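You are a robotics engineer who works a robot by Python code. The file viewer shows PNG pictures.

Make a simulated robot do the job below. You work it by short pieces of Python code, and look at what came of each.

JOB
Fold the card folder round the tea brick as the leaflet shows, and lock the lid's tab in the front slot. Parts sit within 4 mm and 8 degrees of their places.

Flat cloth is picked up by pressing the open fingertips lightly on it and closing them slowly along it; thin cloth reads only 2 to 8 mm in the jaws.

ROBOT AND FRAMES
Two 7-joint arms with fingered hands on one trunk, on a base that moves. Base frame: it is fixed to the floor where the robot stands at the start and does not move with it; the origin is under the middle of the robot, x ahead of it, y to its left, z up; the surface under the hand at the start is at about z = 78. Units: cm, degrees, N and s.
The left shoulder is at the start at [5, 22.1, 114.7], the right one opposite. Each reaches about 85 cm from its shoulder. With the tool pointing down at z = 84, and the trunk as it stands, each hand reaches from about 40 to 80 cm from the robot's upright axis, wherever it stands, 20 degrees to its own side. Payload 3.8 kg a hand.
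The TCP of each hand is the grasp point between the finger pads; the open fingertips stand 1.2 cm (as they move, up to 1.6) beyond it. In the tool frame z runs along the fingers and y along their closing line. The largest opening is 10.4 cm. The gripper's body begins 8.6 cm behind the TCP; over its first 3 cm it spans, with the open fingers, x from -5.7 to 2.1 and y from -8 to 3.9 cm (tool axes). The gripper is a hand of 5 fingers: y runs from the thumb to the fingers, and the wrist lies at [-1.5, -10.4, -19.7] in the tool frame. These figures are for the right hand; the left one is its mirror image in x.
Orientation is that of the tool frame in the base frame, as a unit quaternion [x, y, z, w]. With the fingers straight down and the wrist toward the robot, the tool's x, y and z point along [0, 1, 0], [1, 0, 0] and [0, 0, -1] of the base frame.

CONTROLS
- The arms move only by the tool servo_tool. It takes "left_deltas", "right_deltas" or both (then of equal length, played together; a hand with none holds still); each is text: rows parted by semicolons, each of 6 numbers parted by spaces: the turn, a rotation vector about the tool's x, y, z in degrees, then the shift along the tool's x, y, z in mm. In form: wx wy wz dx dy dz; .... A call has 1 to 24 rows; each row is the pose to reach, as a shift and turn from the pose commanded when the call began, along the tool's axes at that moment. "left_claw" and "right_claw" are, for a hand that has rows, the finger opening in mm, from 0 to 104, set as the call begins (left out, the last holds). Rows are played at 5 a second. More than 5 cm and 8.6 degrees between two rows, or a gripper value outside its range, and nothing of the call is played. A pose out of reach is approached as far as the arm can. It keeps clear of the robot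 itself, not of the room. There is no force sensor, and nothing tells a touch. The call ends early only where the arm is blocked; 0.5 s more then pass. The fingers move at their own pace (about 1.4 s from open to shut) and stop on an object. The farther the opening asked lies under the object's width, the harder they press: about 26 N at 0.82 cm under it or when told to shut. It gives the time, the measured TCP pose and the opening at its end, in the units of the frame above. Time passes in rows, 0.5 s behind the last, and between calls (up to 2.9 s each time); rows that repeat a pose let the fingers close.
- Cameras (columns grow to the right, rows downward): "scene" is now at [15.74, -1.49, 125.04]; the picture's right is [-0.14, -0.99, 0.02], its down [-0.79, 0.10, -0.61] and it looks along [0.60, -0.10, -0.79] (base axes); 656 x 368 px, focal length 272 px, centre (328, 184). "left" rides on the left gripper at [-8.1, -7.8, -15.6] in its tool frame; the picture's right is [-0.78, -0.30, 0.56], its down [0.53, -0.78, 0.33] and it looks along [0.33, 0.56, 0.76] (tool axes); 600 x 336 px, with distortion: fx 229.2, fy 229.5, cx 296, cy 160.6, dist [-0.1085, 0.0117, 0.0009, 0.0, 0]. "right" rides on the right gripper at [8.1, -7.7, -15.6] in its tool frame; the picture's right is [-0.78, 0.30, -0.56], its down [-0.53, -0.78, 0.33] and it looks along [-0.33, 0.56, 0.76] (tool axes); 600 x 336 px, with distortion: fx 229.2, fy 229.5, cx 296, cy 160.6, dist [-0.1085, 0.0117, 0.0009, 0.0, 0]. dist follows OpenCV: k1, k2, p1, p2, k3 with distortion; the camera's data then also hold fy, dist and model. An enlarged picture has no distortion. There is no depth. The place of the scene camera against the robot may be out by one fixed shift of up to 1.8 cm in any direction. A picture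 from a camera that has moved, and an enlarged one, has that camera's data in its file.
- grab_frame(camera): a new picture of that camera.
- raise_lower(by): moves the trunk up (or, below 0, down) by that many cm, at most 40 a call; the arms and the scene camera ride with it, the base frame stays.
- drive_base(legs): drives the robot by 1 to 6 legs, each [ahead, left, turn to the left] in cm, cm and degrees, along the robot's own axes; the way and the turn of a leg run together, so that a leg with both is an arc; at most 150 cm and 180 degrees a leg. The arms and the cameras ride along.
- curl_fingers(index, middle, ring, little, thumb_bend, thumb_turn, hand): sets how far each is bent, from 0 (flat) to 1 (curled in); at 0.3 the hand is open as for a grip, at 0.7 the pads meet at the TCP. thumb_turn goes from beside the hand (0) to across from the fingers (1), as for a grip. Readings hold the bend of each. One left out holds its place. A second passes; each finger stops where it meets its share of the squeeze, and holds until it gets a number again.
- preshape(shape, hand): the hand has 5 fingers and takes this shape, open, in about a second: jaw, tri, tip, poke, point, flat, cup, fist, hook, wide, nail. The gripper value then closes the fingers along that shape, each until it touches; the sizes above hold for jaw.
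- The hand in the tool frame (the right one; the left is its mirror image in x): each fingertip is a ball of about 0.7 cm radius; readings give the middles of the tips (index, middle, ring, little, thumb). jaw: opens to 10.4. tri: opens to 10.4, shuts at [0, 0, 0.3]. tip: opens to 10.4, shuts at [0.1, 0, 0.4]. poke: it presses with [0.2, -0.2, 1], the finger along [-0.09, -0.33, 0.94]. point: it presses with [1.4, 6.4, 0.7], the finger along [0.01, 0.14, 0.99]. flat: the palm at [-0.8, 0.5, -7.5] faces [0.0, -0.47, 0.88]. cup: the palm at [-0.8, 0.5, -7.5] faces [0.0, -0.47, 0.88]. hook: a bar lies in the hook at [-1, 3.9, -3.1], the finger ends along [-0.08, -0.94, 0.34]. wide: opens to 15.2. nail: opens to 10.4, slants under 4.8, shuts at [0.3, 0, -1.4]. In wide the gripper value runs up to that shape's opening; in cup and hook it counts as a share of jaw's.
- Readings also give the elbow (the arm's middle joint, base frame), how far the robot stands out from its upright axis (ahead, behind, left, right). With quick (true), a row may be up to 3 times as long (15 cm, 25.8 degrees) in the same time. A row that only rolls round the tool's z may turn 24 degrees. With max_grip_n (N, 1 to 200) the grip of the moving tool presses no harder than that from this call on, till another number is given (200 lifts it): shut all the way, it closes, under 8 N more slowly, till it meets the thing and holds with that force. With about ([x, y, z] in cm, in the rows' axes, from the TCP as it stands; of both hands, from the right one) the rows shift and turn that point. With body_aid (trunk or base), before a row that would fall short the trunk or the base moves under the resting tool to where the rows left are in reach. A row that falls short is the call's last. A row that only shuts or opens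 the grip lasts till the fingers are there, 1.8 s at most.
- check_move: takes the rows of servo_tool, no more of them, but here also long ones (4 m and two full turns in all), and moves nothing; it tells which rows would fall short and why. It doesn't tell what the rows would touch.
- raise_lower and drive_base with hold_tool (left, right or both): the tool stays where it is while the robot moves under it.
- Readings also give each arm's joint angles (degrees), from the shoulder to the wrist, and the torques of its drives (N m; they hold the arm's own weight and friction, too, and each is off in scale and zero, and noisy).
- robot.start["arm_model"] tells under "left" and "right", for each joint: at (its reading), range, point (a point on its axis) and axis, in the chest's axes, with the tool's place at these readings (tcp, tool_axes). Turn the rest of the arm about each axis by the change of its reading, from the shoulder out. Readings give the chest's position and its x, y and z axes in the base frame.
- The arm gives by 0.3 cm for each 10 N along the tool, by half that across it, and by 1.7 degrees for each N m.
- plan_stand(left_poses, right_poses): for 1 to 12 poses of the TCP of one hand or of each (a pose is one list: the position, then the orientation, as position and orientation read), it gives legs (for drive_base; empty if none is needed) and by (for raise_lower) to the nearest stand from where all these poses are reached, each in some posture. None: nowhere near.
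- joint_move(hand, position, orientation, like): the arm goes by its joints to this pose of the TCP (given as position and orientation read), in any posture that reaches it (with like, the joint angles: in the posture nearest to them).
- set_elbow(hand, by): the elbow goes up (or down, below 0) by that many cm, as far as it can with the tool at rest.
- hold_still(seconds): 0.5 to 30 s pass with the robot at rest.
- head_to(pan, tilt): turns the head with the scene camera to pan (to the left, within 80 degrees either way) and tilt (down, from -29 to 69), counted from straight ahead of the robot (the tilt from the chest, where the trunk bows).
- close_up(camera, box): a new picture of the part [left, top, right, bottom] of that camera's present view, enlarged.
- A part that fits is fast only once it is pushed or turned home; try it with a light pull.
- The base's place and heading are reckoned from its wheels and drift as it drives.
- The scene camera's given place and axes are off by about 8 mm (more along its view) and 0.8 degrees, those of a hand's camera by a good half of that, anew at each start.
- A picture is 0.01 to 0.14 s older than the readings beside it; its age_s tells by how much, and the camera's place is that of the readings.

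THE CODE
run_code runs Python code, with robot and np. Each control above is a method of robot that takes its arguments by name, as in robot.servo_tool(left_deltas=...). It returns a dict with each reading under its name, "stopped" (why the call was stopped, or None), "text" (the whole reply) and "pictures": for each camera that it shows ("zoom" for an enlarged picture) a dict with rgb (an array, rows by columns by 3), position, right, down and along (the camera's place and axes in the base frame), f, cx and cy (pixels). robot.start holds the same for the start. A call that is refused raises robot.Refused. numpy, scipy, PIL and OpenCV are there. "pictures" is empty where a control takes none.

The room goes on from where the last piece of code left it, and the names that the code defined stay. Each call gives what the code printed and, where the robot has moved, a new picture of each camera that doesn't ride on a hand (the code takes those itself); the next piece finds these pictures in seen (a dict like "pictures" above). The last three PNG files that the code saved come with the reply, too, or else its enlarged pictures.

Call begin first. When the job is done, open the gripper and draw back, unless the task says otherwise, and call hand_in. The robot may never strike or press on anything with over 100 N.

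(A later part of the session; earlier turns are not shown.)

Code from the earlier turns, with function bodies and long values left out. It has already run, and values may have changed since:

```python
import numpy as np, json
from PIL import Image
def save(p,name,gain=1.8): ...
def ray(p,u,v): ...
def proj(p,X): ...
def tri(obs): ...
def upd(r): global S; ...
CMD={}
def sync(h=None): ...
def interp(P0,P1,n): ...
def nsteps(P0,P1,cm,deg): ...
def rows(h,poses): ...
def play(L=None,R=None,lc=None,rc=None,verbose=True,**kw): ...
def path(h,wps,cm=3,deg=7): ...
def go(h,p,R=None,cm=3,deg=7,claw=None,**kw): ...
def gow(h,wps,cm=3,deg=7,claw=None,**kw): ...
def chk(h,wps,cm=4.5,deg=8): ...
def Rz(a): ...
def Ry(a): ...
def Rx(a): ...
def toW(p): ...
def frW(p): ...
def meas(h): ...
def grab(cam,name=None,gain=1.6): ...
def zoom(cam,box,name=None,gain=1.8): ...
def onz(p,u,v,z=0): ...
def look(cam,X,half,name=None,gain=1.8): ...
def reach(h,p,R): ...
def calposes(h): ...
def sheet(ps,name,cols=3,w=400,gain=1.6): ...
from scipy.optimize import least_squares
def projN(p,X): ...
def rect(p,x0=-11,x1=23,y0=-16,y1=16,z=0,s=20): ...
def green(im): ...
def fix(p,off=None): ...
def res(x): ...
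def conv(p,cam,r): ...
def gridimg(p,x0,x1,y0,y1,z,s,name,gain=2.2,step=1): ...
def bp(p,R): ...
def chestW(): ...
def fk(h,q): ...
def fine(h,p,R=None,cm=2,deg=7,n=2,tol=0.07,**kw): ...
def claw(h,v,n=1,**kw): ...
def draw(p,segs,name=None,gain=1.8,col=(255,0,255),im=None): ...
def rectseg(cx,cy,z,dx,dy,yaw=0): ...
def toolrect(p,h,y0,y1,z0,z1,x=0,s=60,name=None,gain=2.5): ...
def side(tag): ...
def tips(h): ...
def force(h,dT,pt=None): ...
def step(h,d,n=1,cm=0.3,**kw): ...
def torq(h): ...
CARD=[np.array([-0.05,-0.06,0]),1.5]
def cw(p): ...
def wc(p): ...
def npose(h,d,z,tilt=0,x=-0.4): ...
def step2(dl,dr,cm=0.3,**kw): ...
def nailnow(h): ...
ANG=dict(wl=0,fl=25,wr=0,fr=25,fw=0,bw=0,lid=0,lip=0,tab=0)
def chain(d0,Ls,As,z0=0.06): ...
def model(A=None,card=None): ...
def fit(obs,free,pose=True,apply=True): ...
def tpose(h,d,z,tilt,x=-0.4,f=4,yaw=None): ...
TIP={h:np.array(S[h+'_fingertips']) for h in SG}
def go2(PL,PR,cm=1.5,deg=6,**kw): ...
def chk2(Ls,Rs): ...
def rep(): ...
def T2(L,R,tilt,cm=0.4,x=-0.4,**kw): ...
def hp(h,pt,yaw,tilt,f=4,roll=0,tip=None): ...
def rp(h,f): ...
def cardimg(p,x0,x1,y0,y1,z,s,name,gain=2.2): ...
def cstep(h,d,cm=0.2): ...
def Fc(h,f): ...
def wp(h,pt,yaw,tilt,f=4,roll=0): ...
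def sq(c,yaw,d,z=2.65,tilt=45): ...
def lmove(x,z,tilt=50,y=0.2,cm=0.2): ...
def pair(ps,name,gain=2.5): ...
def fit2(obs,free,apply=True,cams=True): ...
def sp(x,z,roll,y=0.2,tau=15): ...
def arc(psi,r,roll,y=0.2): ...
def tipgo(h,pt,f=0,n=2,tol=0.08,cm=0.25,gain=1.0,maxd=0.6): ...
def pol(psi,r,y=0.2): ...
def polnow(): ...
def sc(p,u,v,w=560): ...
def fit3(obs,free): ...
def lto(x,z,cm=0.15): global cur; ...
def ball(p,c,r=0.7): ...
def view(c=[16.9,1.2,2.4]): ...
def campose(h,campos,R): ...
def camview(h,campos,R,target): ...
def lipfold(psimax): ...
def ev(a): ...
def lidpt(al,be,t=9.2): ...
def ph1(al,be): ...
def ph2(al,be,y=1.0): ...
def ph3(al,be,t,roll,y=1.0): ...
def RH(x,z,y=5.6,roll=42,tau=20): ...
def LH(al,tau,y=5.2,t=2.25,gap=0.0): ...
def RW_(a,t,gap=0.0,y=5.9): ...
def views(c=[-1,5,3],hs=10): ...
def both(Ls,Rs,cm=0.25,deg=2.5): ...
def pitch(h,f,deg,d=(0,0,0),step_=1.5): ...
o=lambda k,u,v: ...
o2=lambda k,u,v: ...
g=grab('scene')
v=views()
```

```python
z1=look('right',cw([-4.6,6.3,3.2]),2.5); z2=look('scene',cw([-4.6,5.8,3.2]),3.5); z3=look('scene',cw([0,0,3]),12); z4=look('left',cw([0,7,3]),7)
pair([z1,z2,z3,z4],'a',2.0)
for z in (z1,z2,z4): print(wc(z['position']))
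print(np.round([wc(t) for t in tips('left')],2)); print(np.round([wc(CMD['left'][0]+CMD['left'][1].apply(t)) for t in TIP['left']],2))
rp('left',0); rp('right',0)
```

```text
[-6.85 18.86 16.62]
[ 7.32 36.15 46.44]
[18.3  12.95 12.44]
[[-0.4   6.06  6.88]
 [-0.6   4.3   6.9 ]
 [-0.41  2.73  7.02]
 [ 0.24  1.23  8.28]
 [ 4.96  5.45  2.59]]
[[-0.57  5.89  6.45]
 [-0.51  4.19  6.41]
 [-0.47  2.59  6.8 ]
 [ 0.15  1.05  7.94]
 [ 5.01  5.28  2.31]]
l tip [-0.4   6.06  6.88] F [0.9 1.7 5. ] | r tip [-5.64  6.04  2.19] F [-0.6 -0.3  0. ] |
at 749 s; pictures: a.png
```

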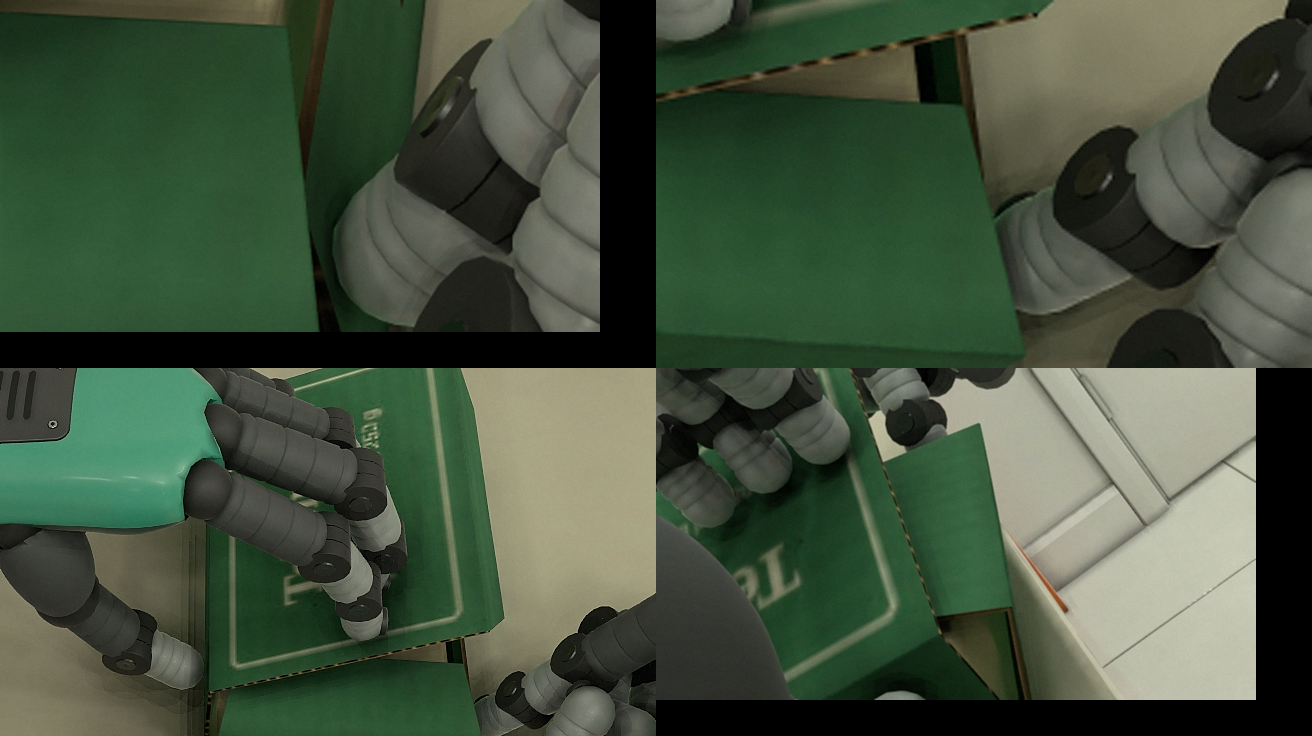

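```python
s1=look('scene',cw([-1,6,3]),7); r1=look('right',cw([-4,3.5,3]),6)
def big(p,name,g=2.0,k=2):
    im=np.clip(p['rgb']*float(g),0,255).astype(np.uint8); Image.fromarray(im).resize((im.shape[1]*k,im.shape[0]*k),Image.BICUBIC).save(name+'.png')
big(s1,'a'); big(r1,'b')
```

```text
at 749 s; pictures: a.png, b.png
```

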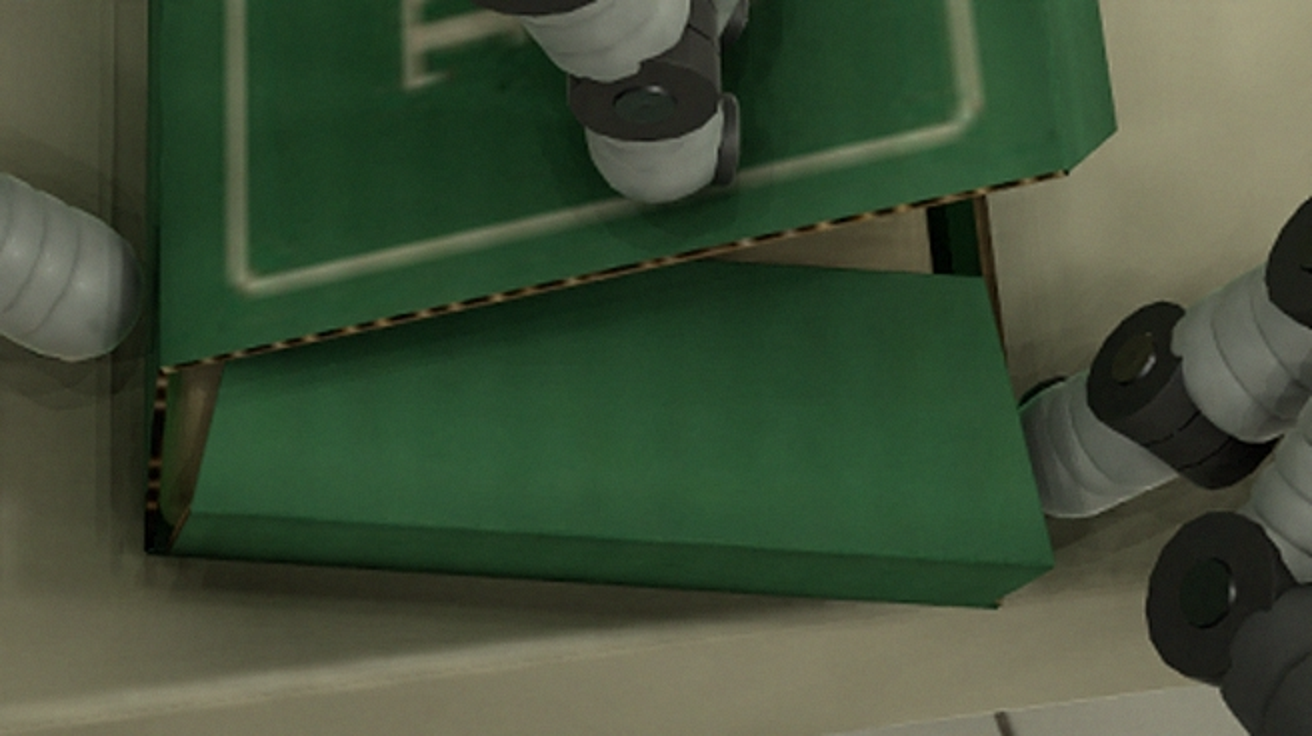

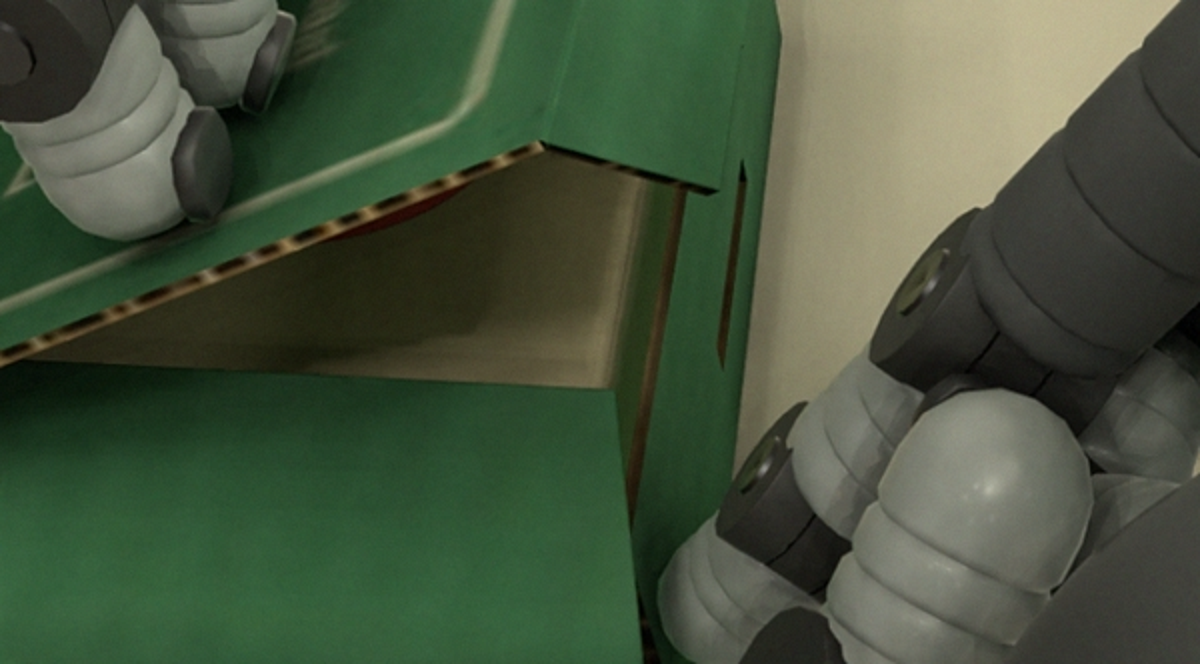

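```python
def fitL(obs,free,pose=True,apply=True,wo=0.7):
    cams=[]
    for o in obs:
        if not any(o[0] is c for c in cams): cams.append(o[0])
    nf=len(free)
    def unpack(x):
        A=dict(ANG); A.update(zip(free,x[3:3+nf])); return A,([np.array([x[0],x[1],0]),x[2]] if pose else CARD)
    def f(x):
        K,_=model(*unpack(x)); out=[]
        for p,k,u,v in obs:
            i=[j for j,c in enumerate(cams) if c is p][0]; off=x[3+nf+2*i:3+nf+2*i+2]
            if isinstance(k,str):
                out+=list((proj(p,K[k])-[u,v])*np.linalg.norm(K[k]-p['position'])/p['f']+off)
            else:
                sc=np.linalg.norm((K[k[0]]+K[k[1]])/2-p['position'])/p['f']
                a,b=proj(p,K[k[0]]),proj(p,K[k[1]]); n=np.array([-(b-a)[1],(b-a)[0]]); n/=np.linalg.norm(n)
                out.append(((a-[u,v])*sc+off)@n)
        return np.r_[out,wo*x[3+nf:],1e-4*(x-x0)]
    x0=np.r_[CARD[0][:2],CARD[1],[ANG[k] for k in free],np.zeros(2*len(cams))]; s=least_squares(f,x0)
    A,c=unpack(s.x); n=len(s.fun)-len(x0)-2*len(cams)
    print('card',c,{k:round(float(A[k]),1) for k in free},'off',np.round(s.x[3+nf:],2),'\nres',np.round(s.fun[:n],2))
    if apply: ANG.update(A); CARD[0],CARD[1]=c
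h=lambda p,k,u,v:(p,k,u/2,v/2)
obs=[h(s1,'lf2',982,278),h(s1,'lf1',1052,566),h(s1,'lf0',999,605),h(s1,'lb1',190,512),h(s1,'lb0',172,553),h(s1,'Bl0',150,552),h(s1,'Bl1',162,372),h(s1,'Bl2',1068,173),h(s1,'Bl3',1115,130),
 h(s1,('fwl','fwr'),981,200),h(s1,('fwl','fwr'),998,320),
 h(r1,'lf2',614,390),h(r1,'Bl2',542,146),h(r1,'Bl3',716,192),h(r1,('fwl','fwr'),678,200),h(r1,('fwl','fwr'),634,490),h(r1,('lf1','lf2'),640,640),h(r1,('fl0','fr0'),738,430),h(r1,('fl0','fr0'),765,170)]
fitL(obs,['wl','fl','fw','bw','lid','lip'])
K,segs=model(); print({k:np.round(wc(K[k]),2) for k in ['lf1','lf2','fwl','Bl3','Bl6','Bl2']})
pair([draw(s1,segs),draw(r1,segs)],'a')
```

```text
card [array([-0.34, -0.78,  0.  ]), np.float64(86.1856432963443)] {'wl': 65.6, 'fl': 98.5, 'fw': 99.9, 'bw': 86.7, 'lid': 65.9, 'lip': 86.4} off [-0.09 -0.06  0.07  0.04] 
res [ 0.05  0.02  0.06  0.   -0.19  0.01  0.06 -0.02 -0.02 -0.    0.07 -0.    0.04 -0.02 -0.03 -0.01  0.01  0.05  0.02 -0.01  0.04  0.   -0.02 -0.03
  0.01  0.02  0.03 -0.03  0.02 -0.07 -0.02]
{'lf1': array([-4.69,  8.1 ,  3.02]), 'lf2': array([-4.1 ,  5.22,  3.84]), 'fwl': array([-4.31,  6.76,  3.3 ]), 'Bl3': array([-5.  ,  4.78,  5.86]), 'Bl6': array([-4.33,  1.3 ,  5.47]), 'Bl2': array([-3.85,  6.74,  7.77])}
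at 749 s; pictures: a.png
```

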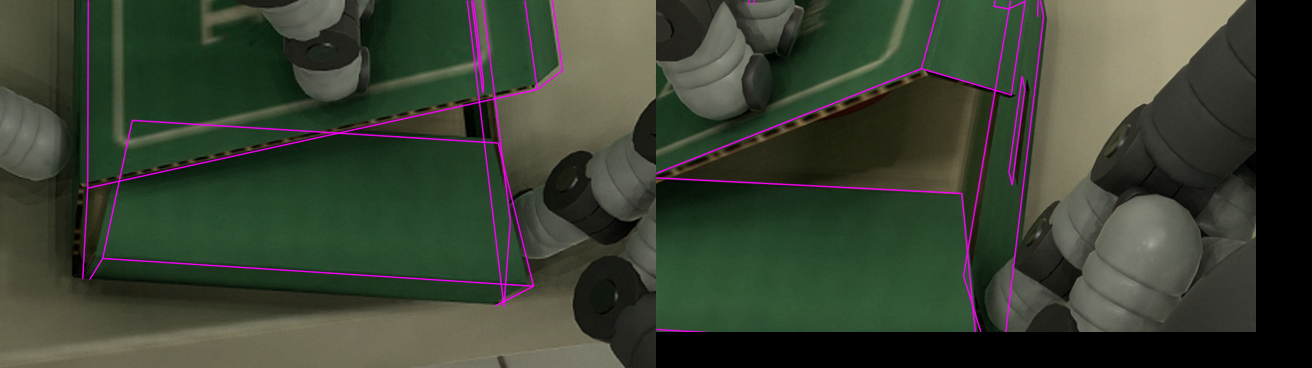

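```python
rp('left',4); rp('right',0); print()
pitch('left',4,-9); rp('left',4); rp('left',0); print()
pitch('left',4,-8,d=(0.35,0,0)); rp('left',4); rp('left',0); rp('right',0); print()
s1=look('scene',cw([-1,6,3]),7); r1=look('right',cw([-4,3.5,3]),6)
big(s1,'a'); big(r1,'b')
```

```text
l tip [5.19 5.28 2.59] F [1.1 2.5 5.9] | r tip [-5.4   6.04  2.19] F [-0.6 -0.3  0. ] | 
l tip [5.14 5.14 2.19] F [ 1.7  1.5 -0.7] | l tip [0.47 5.85 7.21] F [ 1.4  1.  -0.8] | 
l tip [5.58 5.12 2.18] F [1.5 0.5 0.1] | l tip [1.58 5.9  7.92] F [ 1.3  0.2 -0.2] | r tip [-5.39  6.02  2.05] F [-0.8 -0.3 -0. ] |
at 752 s; pictures: scene, a.png, b.png
```

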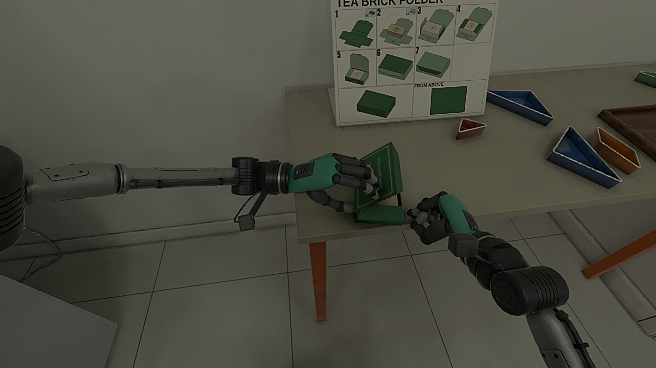

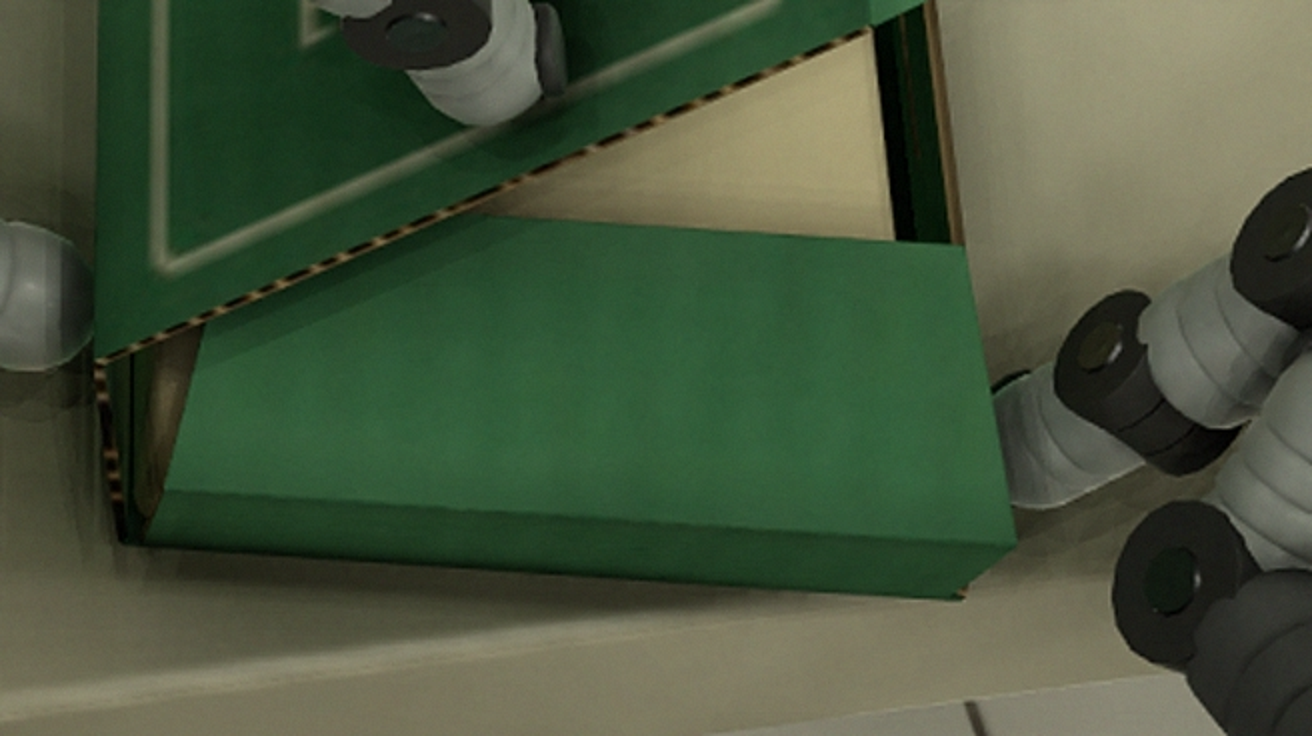

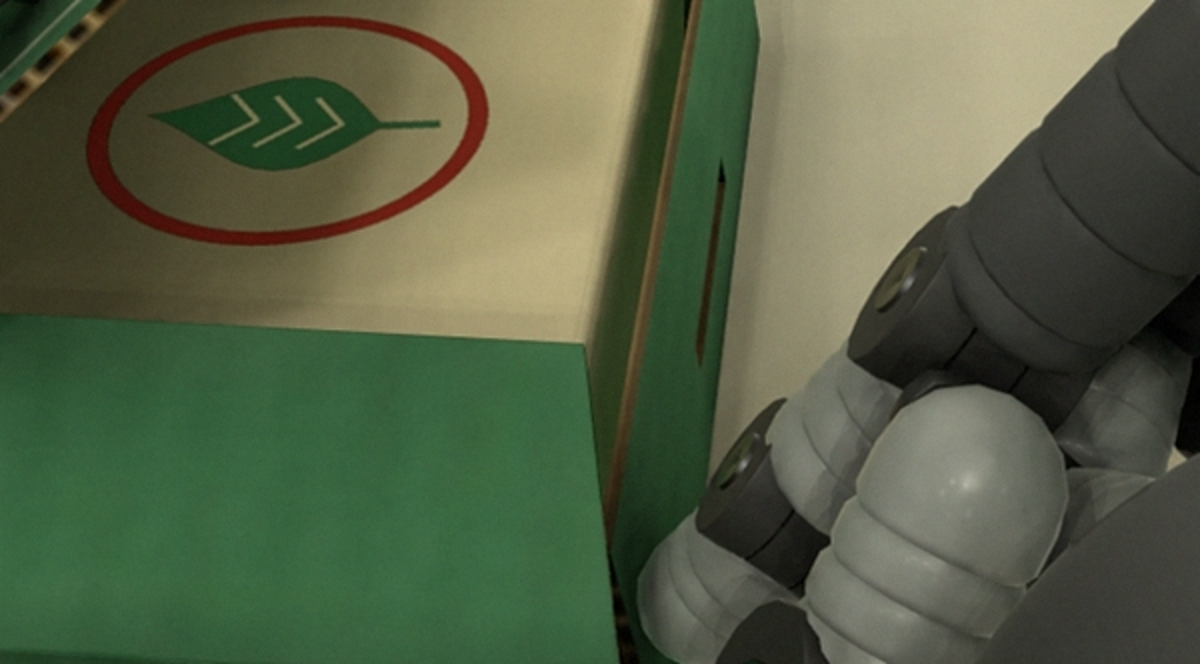

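```python
cstep('right',[-0.3,0,0]); rp('right',0); print()
s1=look('scene',cw([-1,6,3]),7); r1=look('right',cw([-4,3.5,3]),6)
big(s1,'a'); big(r1,'b')
```

```text
r tip [-5.51  6.    2.36] F [-0.2 -0.7 -0.4] |
at 753 s; pictures: scene, a.png, b.png
```

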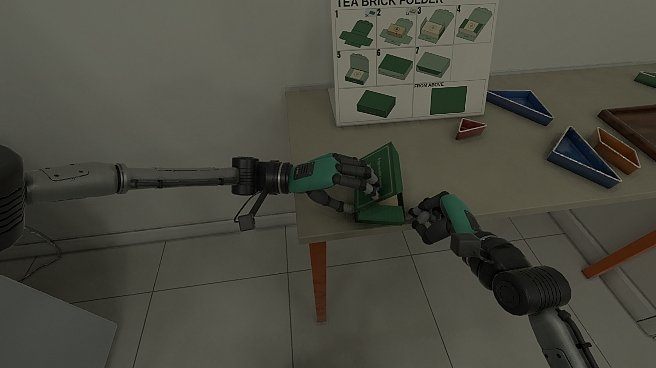

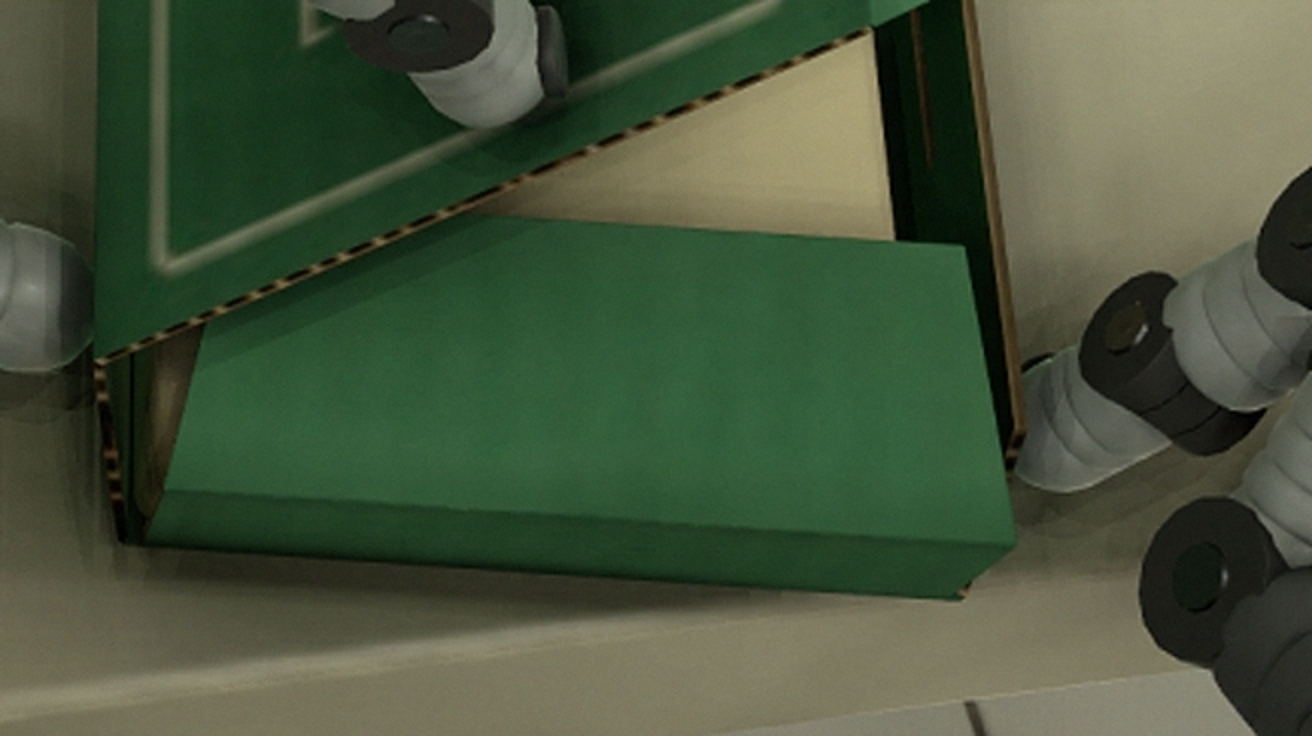

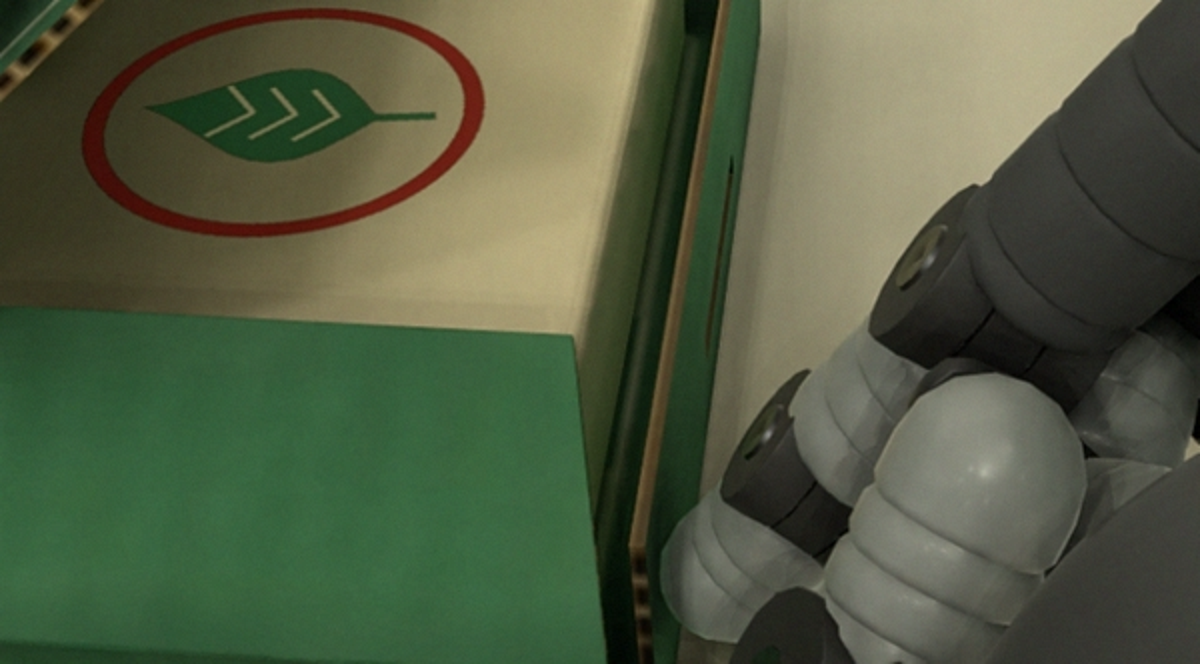

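```python
obs=[h(s1,'lf2',965,246),h(s1,'lf1',1016,543),h(s1,'lf0',962,600),h(s1,'lb1',163,490),h(s1,'lb0',146,545),h(s1,'Bl0',123,542),h(s1,'Bl1',100,362),h(s1,'Bl2',868,33),
 h(s1,'fwl',1021,430),h(s1,('fwl','fwr'),969,10),
 h(r1,'lf2',573,336),h(r1,'fwl',636,546),h(r1,('fwl','fwr'),722,10),h(r1,('lf1','lf2'),606,650),h(r1,('fl0','fr0'),701,470),h(r1,('fl0','fr0'),752,100)]
fitL(obs,['wl','fl','fw','bw','lid'])
K,segs=model(); print({k:np.round(wc(K[k]),2) for k in ['lf1','lf2','fwl','Bl3','Bl6','Bl2']})
rp('left',4); rp('left',0); rp('right',0)
print(wc(CMD['right'][0]+CMD['right'][1].apply(TIP['right'][0])),wc(CMD['left'][0]+CMD['left'][1].apply(TIP['left'][4])))
```

```text
card [array([-0.33, -0.74,  0.  ]), np.float64(85.89152066419673)] {'wl': 68.4, 'fl': 82.2, 'fw': 91.8, 'bw': 79.5, 'lid': 57.1} off [-0.05 -0.02  0.04 -0.01] 
res [ 0.03  0.02  0.04  0.02 -0.18 -0.01  0.07 -0.04 -0.01 -0.01  0.09  0.01 -0.02  0.01  0.02 -0.02 -0.    0.03 -0.01  0.03  0.   -0.02  0.01  0.03
  0.   -0.04 -0.02]
{'lf1': array([-4.69,  7.96,  3.08]), 'lf2': array([-4.1 ,  5.34,  4.55]), 'fwl': array([-4.77,  6.76,  3.35]), 'Bl3': array([-3.58,  4.78,  8.27]), 'Bl6': array([-3.04,  1.3 ,  7.7 ]), 'Bl2': array([-1.95,  6.74,  9.79])}
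l tip [5.5  5.17 2.17] F [ 1.3  0.7 -0.3] | l tip [1.49 5.93 7.91] F [ 1.1  0.4 -0.5] | r tip [-5.58  5.98  2.36] F [-0.2 -0.7 -0.4] | [-5.48  5.97  2.31] [5.52 5.15 2.31]
at 753 s; pictures: none, as the robot has not moved
```

```python
cstep('right',[0.08,0,0]); rp('right',0); print()
pitch('left',4,8,d=(-0.45,0,0)); rp('left',4); rp('left',0); print()
pitch('left',4,6); rp('left',4); rp('left',0); rp('right',0); print()
s1=look('scene',cw([-1,5,3]),7); r1=look('right',cw([-4,3.5,3]),6)
big(s1,'a'); big(r1,'b')
```

```text
r tip [-5.56  6.13  2.09] F [-1.   1.8  0.6] | 
l tip [5.04 5.27 2.27] F [2.9 1.6 0.3] | l tip [0.28 5.98 7.41] F [ 2.9  1.1 -0.1] | 
l tip [4.91 5.25 2.23] F [1.4 1.1 0.3] | l tip [-0.22  6.    6.72] F [1.3 0.8 0.1] | r tip [-5.59  6.06  2.12] F [-0.8 -0.7 -0.1] |
at 756 s; pictures: scene, a.png, b.png
```

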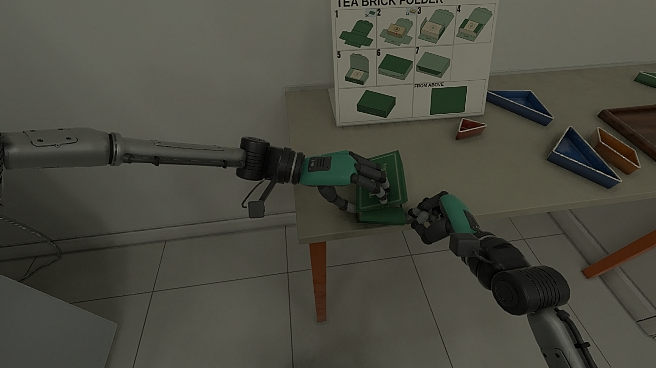

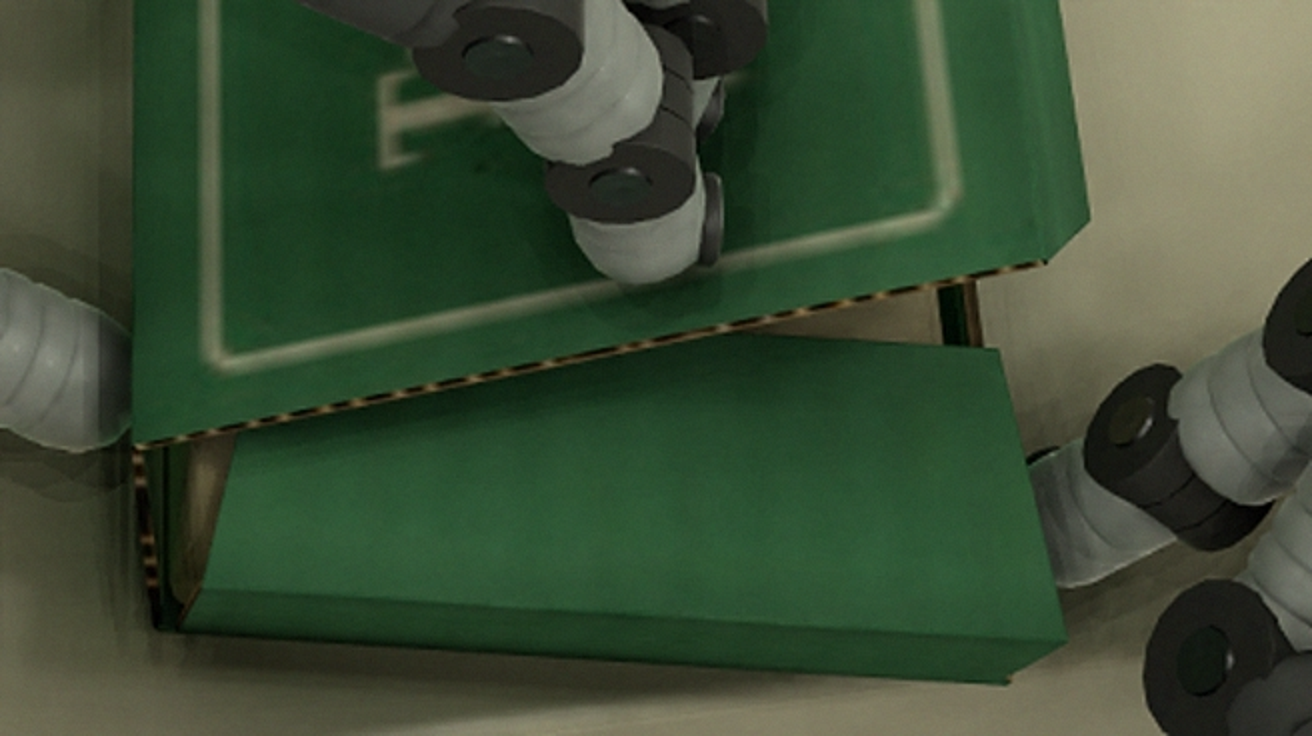

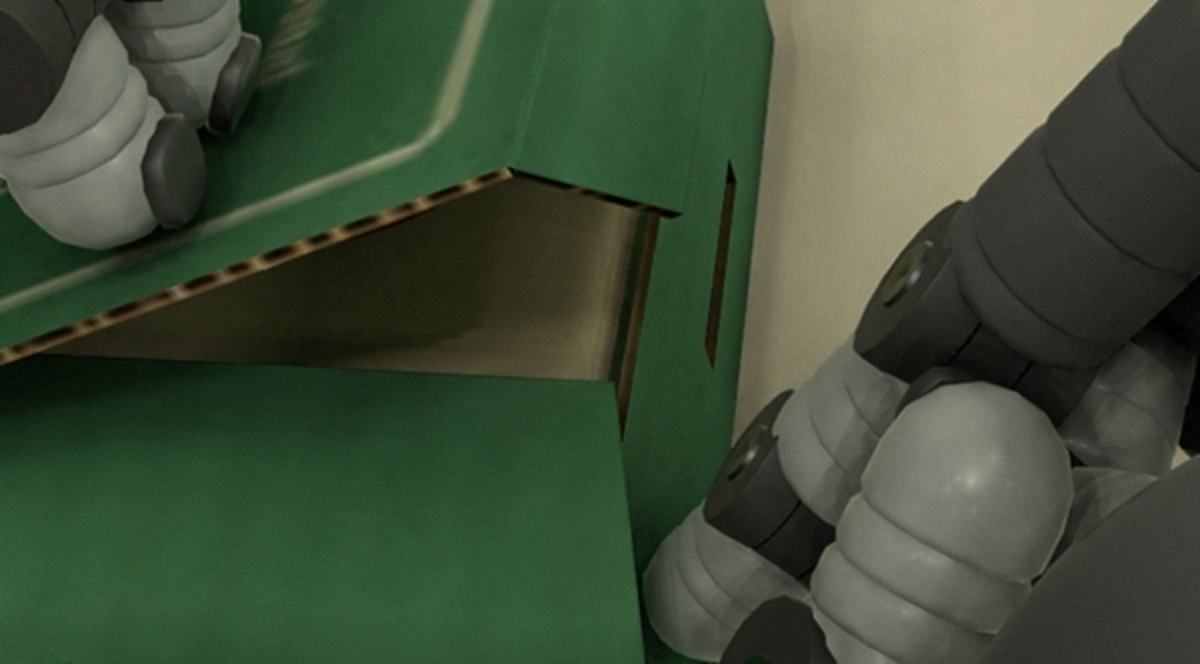

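```python
obs=[h(s1,'lf2',999,350),h(s1,'lf1',1066,640),h(s1,'lf0',1008,684),h(s1,'lb1',201,588),h(s1,'lb0',180,630),h(s1,'Bl0',158,629),h(s1,'Bl1',138,448),h(s1,'Bl2',1045,263),h(s1,'Bl3',1090,220),
 h(s1,('fwl','fwr'),969,285),h(s1,('fwl','fwr'),977,340),
 h(r1,'lf2',612,382),h(r1,'Bl2',511,172),h(r1,'Bl3',680,215),h(r1,('fwl','fwr'),651,222),h(r1,('fwl','fwr'),624,410),h(r1,('lf1','lf2'),645,650),h(r1,('fl0','fr0'),735,430),h(r1,('fl0','fr0'),765,140)]
fitL(obs,['wl','fl','fw','bw','lid','lip'])
rp('left',4); rp('right',0); print()
from scipy.optimize import brentq
def segd(c,a,b):
    t=np.clip((c-a)@(b-a)/((b-a)@(b-a)),0,1); return np.linalg.norm(c-a-t*(b-a))
def corner(d,z,wl=65.5,fl=99,r=0.75):
    A=dict(ANG); A.update(wl=wl,fl=fl); K,_=model(A,[np.zeros(3),0])
    g=lambda x:min(segd(np.array([x,d,z]),K['lf0'],K['lf1']),segd(np.array([x,d,z]),K['lf1'],K['lf2']))-r
    x=-7
    while g(x)>0 and x<-4: x+=0.01
    c=np.array([x,d,z])
    for a in np.arange(60,115,0.5):
        u=np.array([-np.cos(np.radians(a)),0,np.sin(np.radians(a))]); o=np.array([-4.87,0,0.05]); t=np.clip((c-o)@u,0,3.29); q=o+t*u; q[1]=min(d,6.76)
        if np.linalg.norm(c-q)>r and q[0]>x: return round(x,2),a
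    return round(x,2),None
for z in (1.6,2.0,2.4,2.7,3.0,3.3):
    print(z,[(d,)+corner(d,z) for d in (6.9,7.0,7.1,7.2,7.3,7.4)])
P,R=CMD['right']; print('finger dir',np.round(Rz(-CARD[1]).apply(R.apply([-0.09,-0.33,0.94])),2)); print(np.round([wc(t) for t in tips('right')],2))
```

```text
card [array([-0.4, -1. ,  0. ]), np.float64(86.10884077489649)] {'wl': 66.0, 'fl': 95.2, 'fw': 104.2, 'bw': 80.6, 'lid': 73.1, 'lip': 86.6} off [-0.01 -0.08 -0.    0.06] 
res [ 0.03  0.01  0.04  0.02 -0.18 -0.    0.05 -0.03 -0.01  0.    0.08  0.    0.02 -0.01 -0.01 -0.01  0.    0.05  0.   -0.01  0.06 -0.   -0.03 -0.04
  0.02  0.01  0.04 -0.02  0.01 -0.05 -0.02]
l tip [5.19 5.18 2.23] F [1.4 1.1 0.3] | r tip [-5.31  6.04  2.12] F [-0.8 -0.7 -0.1] | 
1.6 [(6.9, -5.23, np.float64(105.0)), (7.0, -5.31, np.float64(100.5)), (7.1, -5.36, np.float64(97.0)), (7.2, -5.4, np.float64(93.0)), (7.3, -5.42, np.float64(89.0)), (7.4, -5.43, np.float64(84.0))]
2.0 [(6.9, -5.01, np.float64(108.5)), (7.0, -5.15, np.float64(103.0)), (7.1, -5.25, np.float64(99.0)), (7.2, -5.32, np.float64(95.0)), (7.3, -5.37, np.float64(91.0)), (7.4, -5.4, np.float64(86.0))]
2.4 [(6.9, -3.99, None), (7.0, -3.99, None), (7.1, -5.04, np.float64(102.5)), (7.2, -5.17, np.float64(98.0)), (7.3, -5.26, np.float64(93.5)), (7.4, -5.33, np.float64(88.5))]
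2.7 [(6.9, -4.89, np.float64(106.0)), (7.0, -4.95, np.float64(104.0)), (7.1, -5.0, np.float64(102.0)), (7.2, -5.05, np.float64(99.5)), (7.3, -5.13, np.float64(96.0)), (7.4, -5.23, np.float64(91.0))]
3.0 [(6.9, -5.14, np.float64(99.5)), (7.0, -5.17, np.float64(98.5)), (7.1, -5.2, np.float64(97.0)), (7.2, -5.23, np.float64(95.0)), (7.3, -5.26, np.float64(93.0)), (7.4, -5.29, np.float64(89.5))]
3.3 [(6.9, -5.2, np.float64(97.5)), (7.0, -5.22, np.float64(96.5)), (7.1, -5.24, np.float64(95.5)), (7.2, -5.26, np.float64(94.0)), (7.3, -5.28, np.float64(92.0)), (7.4, -5.3, np.float64(89.5))]
finger dir [ 0.54 -0.02 -0.84]
[[ -5.31   6.04   2.12]
 [ -9.     8.24   5.02]
 [-10.51   8.76   4.64]
 [-11.77   9.06   4.16]
 [ -7.37   7.83   5.59]]
at 756 s; pictures: none, as the robot has not moved
```

```python
pitch('left',4,-9); rp('left',4); print()
def rtip(h='right',f=0): return wc(CMD[h][0]+CMD[h][1].apply(TIP[h][f]))
def tipto(h,f,pt,cm=0.25): return cstep(h,np.array(pt,float)-rtip(h,f),cm)
print(rtip())
tipto('right',0,[-6.2,6.0,2.4]); tipto('right',0,[-6.3,7.15,3.1]); rp('right',0); print()
tipto('right',0,[-5.45,7.15,3.1],0.15); rp('right',0); print()
s1=look('scene',cw([-3.5,6,3]),4.5); r1=look('right',cw([-4.5,6,3]),4)
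big(s1,'a'); big(r1,'b')
```

```text
l tip [5.01 5.18 2.25] F [ 1.5  1.  -0.9] | 
[-5.12  5.94  2.31]
r tip [-6.31  7.12  2.99] F [ 0.4 -0.8 -0.1] | 
r tip [-5.54  7.12  3.06] F [-0.5 -0.9  0. ] |
at 762 s; pictures: scene, a.png, b.png
```

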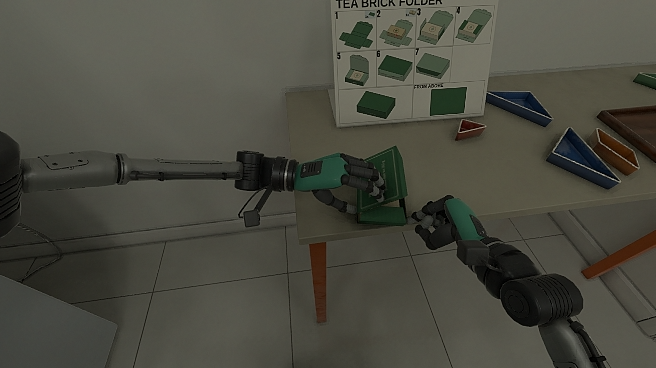

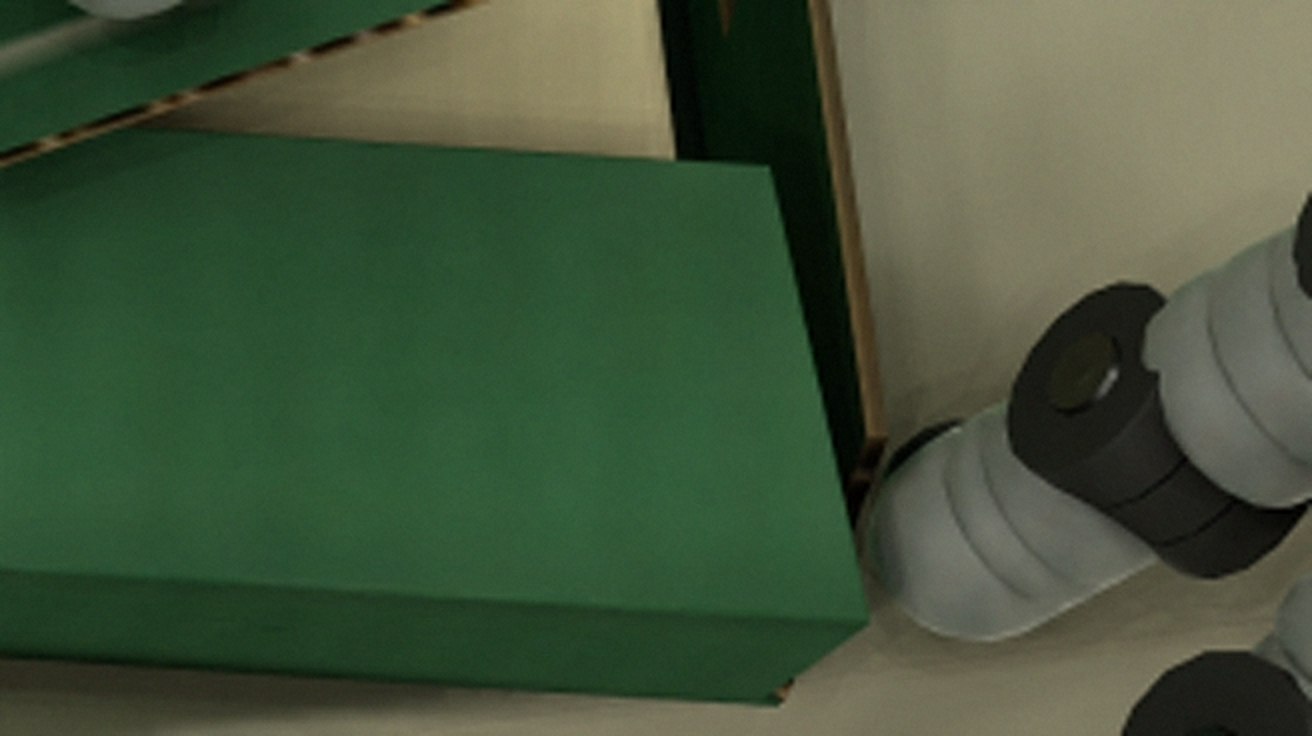

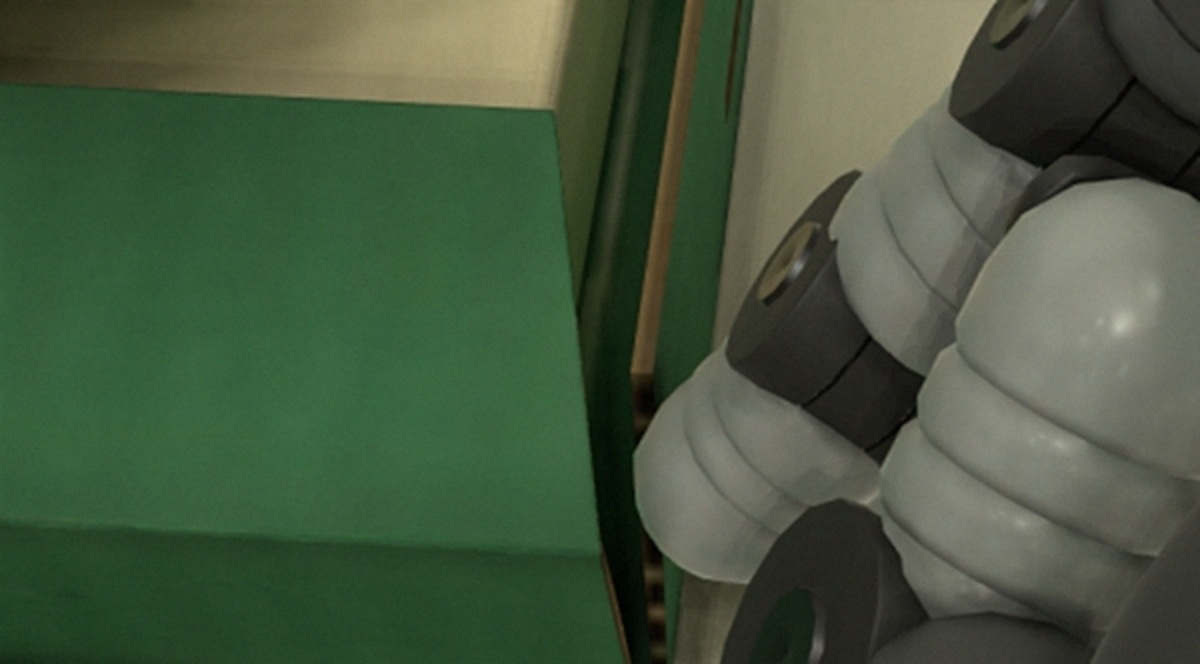

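```python
tipto('right',0,[-5.22,7.22,3.1],0.1); rp('right',0); print()
pitch('left',4,6); rp('left',4); rp('right',0); print()
s1=look('scene',cw([-1,5,3]),7); r1=look('right',cw([-4.5,5,3]),5)
big(s1,'a'); big(r1,'b')
```

```text
r tip [-5.38  7.12  2.9 ] F [-1.   0.8  1.1] | 
l tip [5.13 5.18 2.38] F [ 0.6  0.9 -0.5] | r tip [-5.39  7.11  2.89] F [-0.  -1.5 -0.5] |
at 764 s; pictures: scene, a.png, b.png
```

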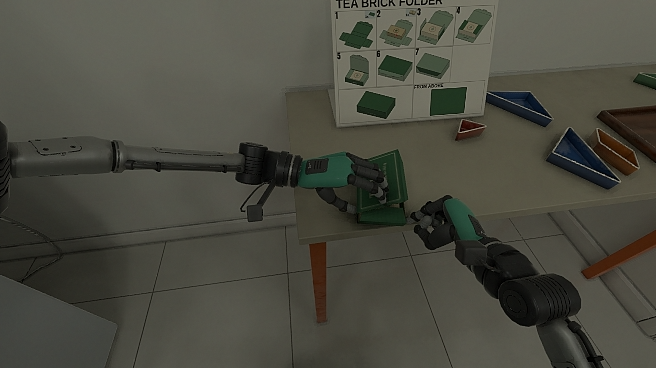

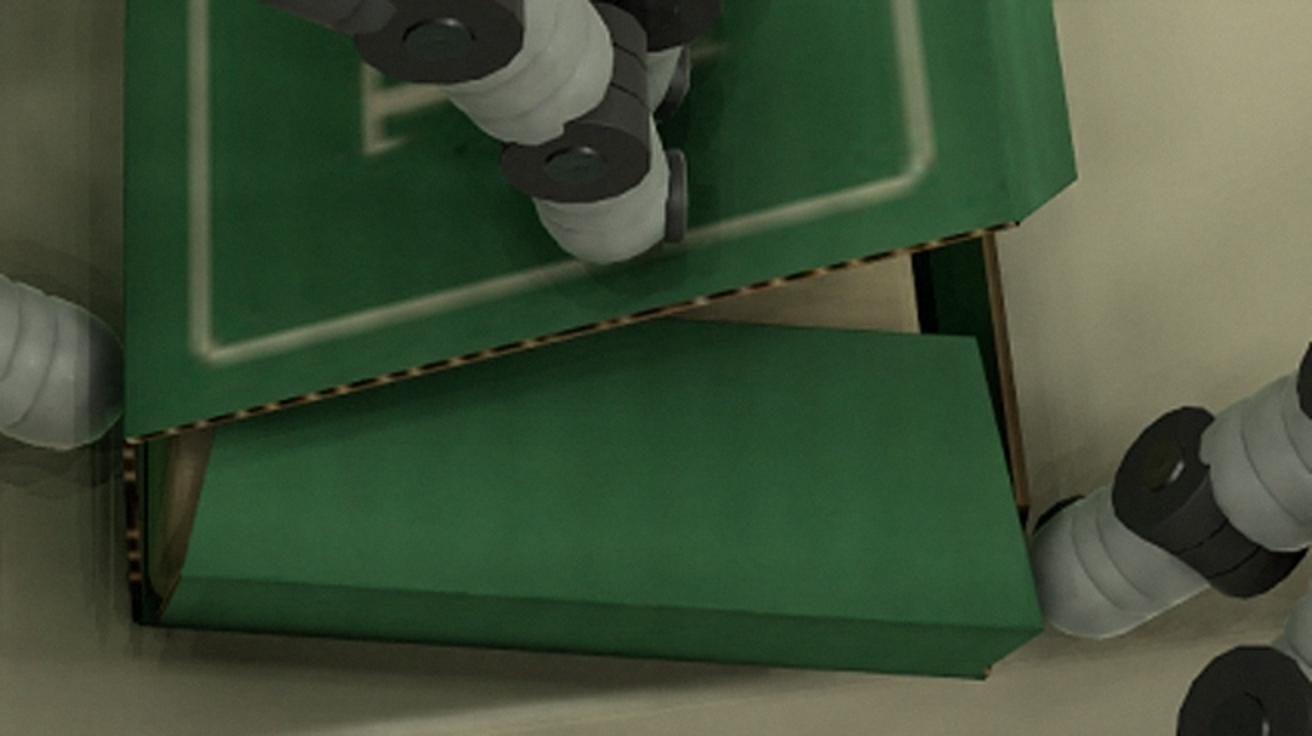

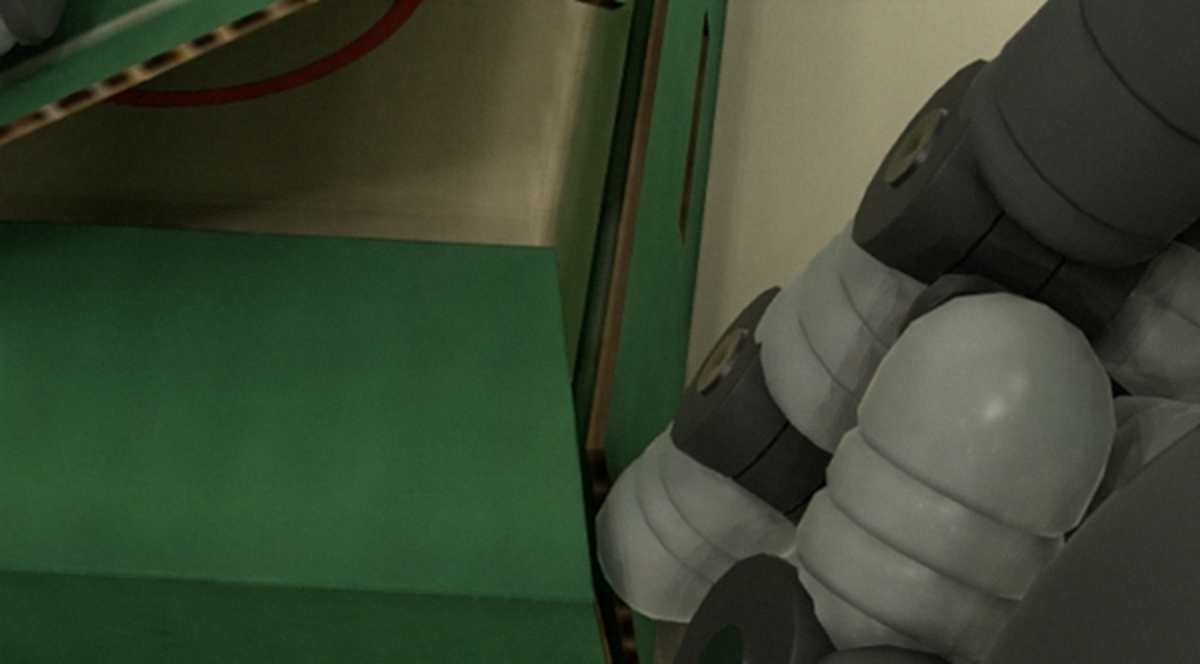

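```python
tipto('right',0,[-5.24,7.28,3.28],0.1); rp('right',0); print()
for i in range(2):
    pitch('left',4,3.5); rp('left',4); rp('left',0); rp('right',0); print()
s1=look('scene',cw([-1,5,3]),7); r1=look('right',cw([-4.5,4,3]),5.5)
big(s1,'a'); big(r1,'b')
```

```text
r tip [-5.34  7.29  3.18] F [ 0.9 -2.6 -1.1] | 
l tip [5.23 5.11 2.34] F [2.3 1.5 0.4] | l tip [0.07 5.9  6.77] F [2.3 1.  0.2] | r tip [-5.34  7.3   3.17] F [-0.1 -0.5  0.1] | 
l tip [5.18 5.05 2.3 ] F [ 1.3  2.5 -0. ] | l tip [-0.26  5.84  6.39] F [ 1.2  1.9 -0. ] | r tip [-5.34  7.3   3.17] F [-0.5 -0.4 -0.1] |
at 767 s; pictures: scene, a.png, b.png
```

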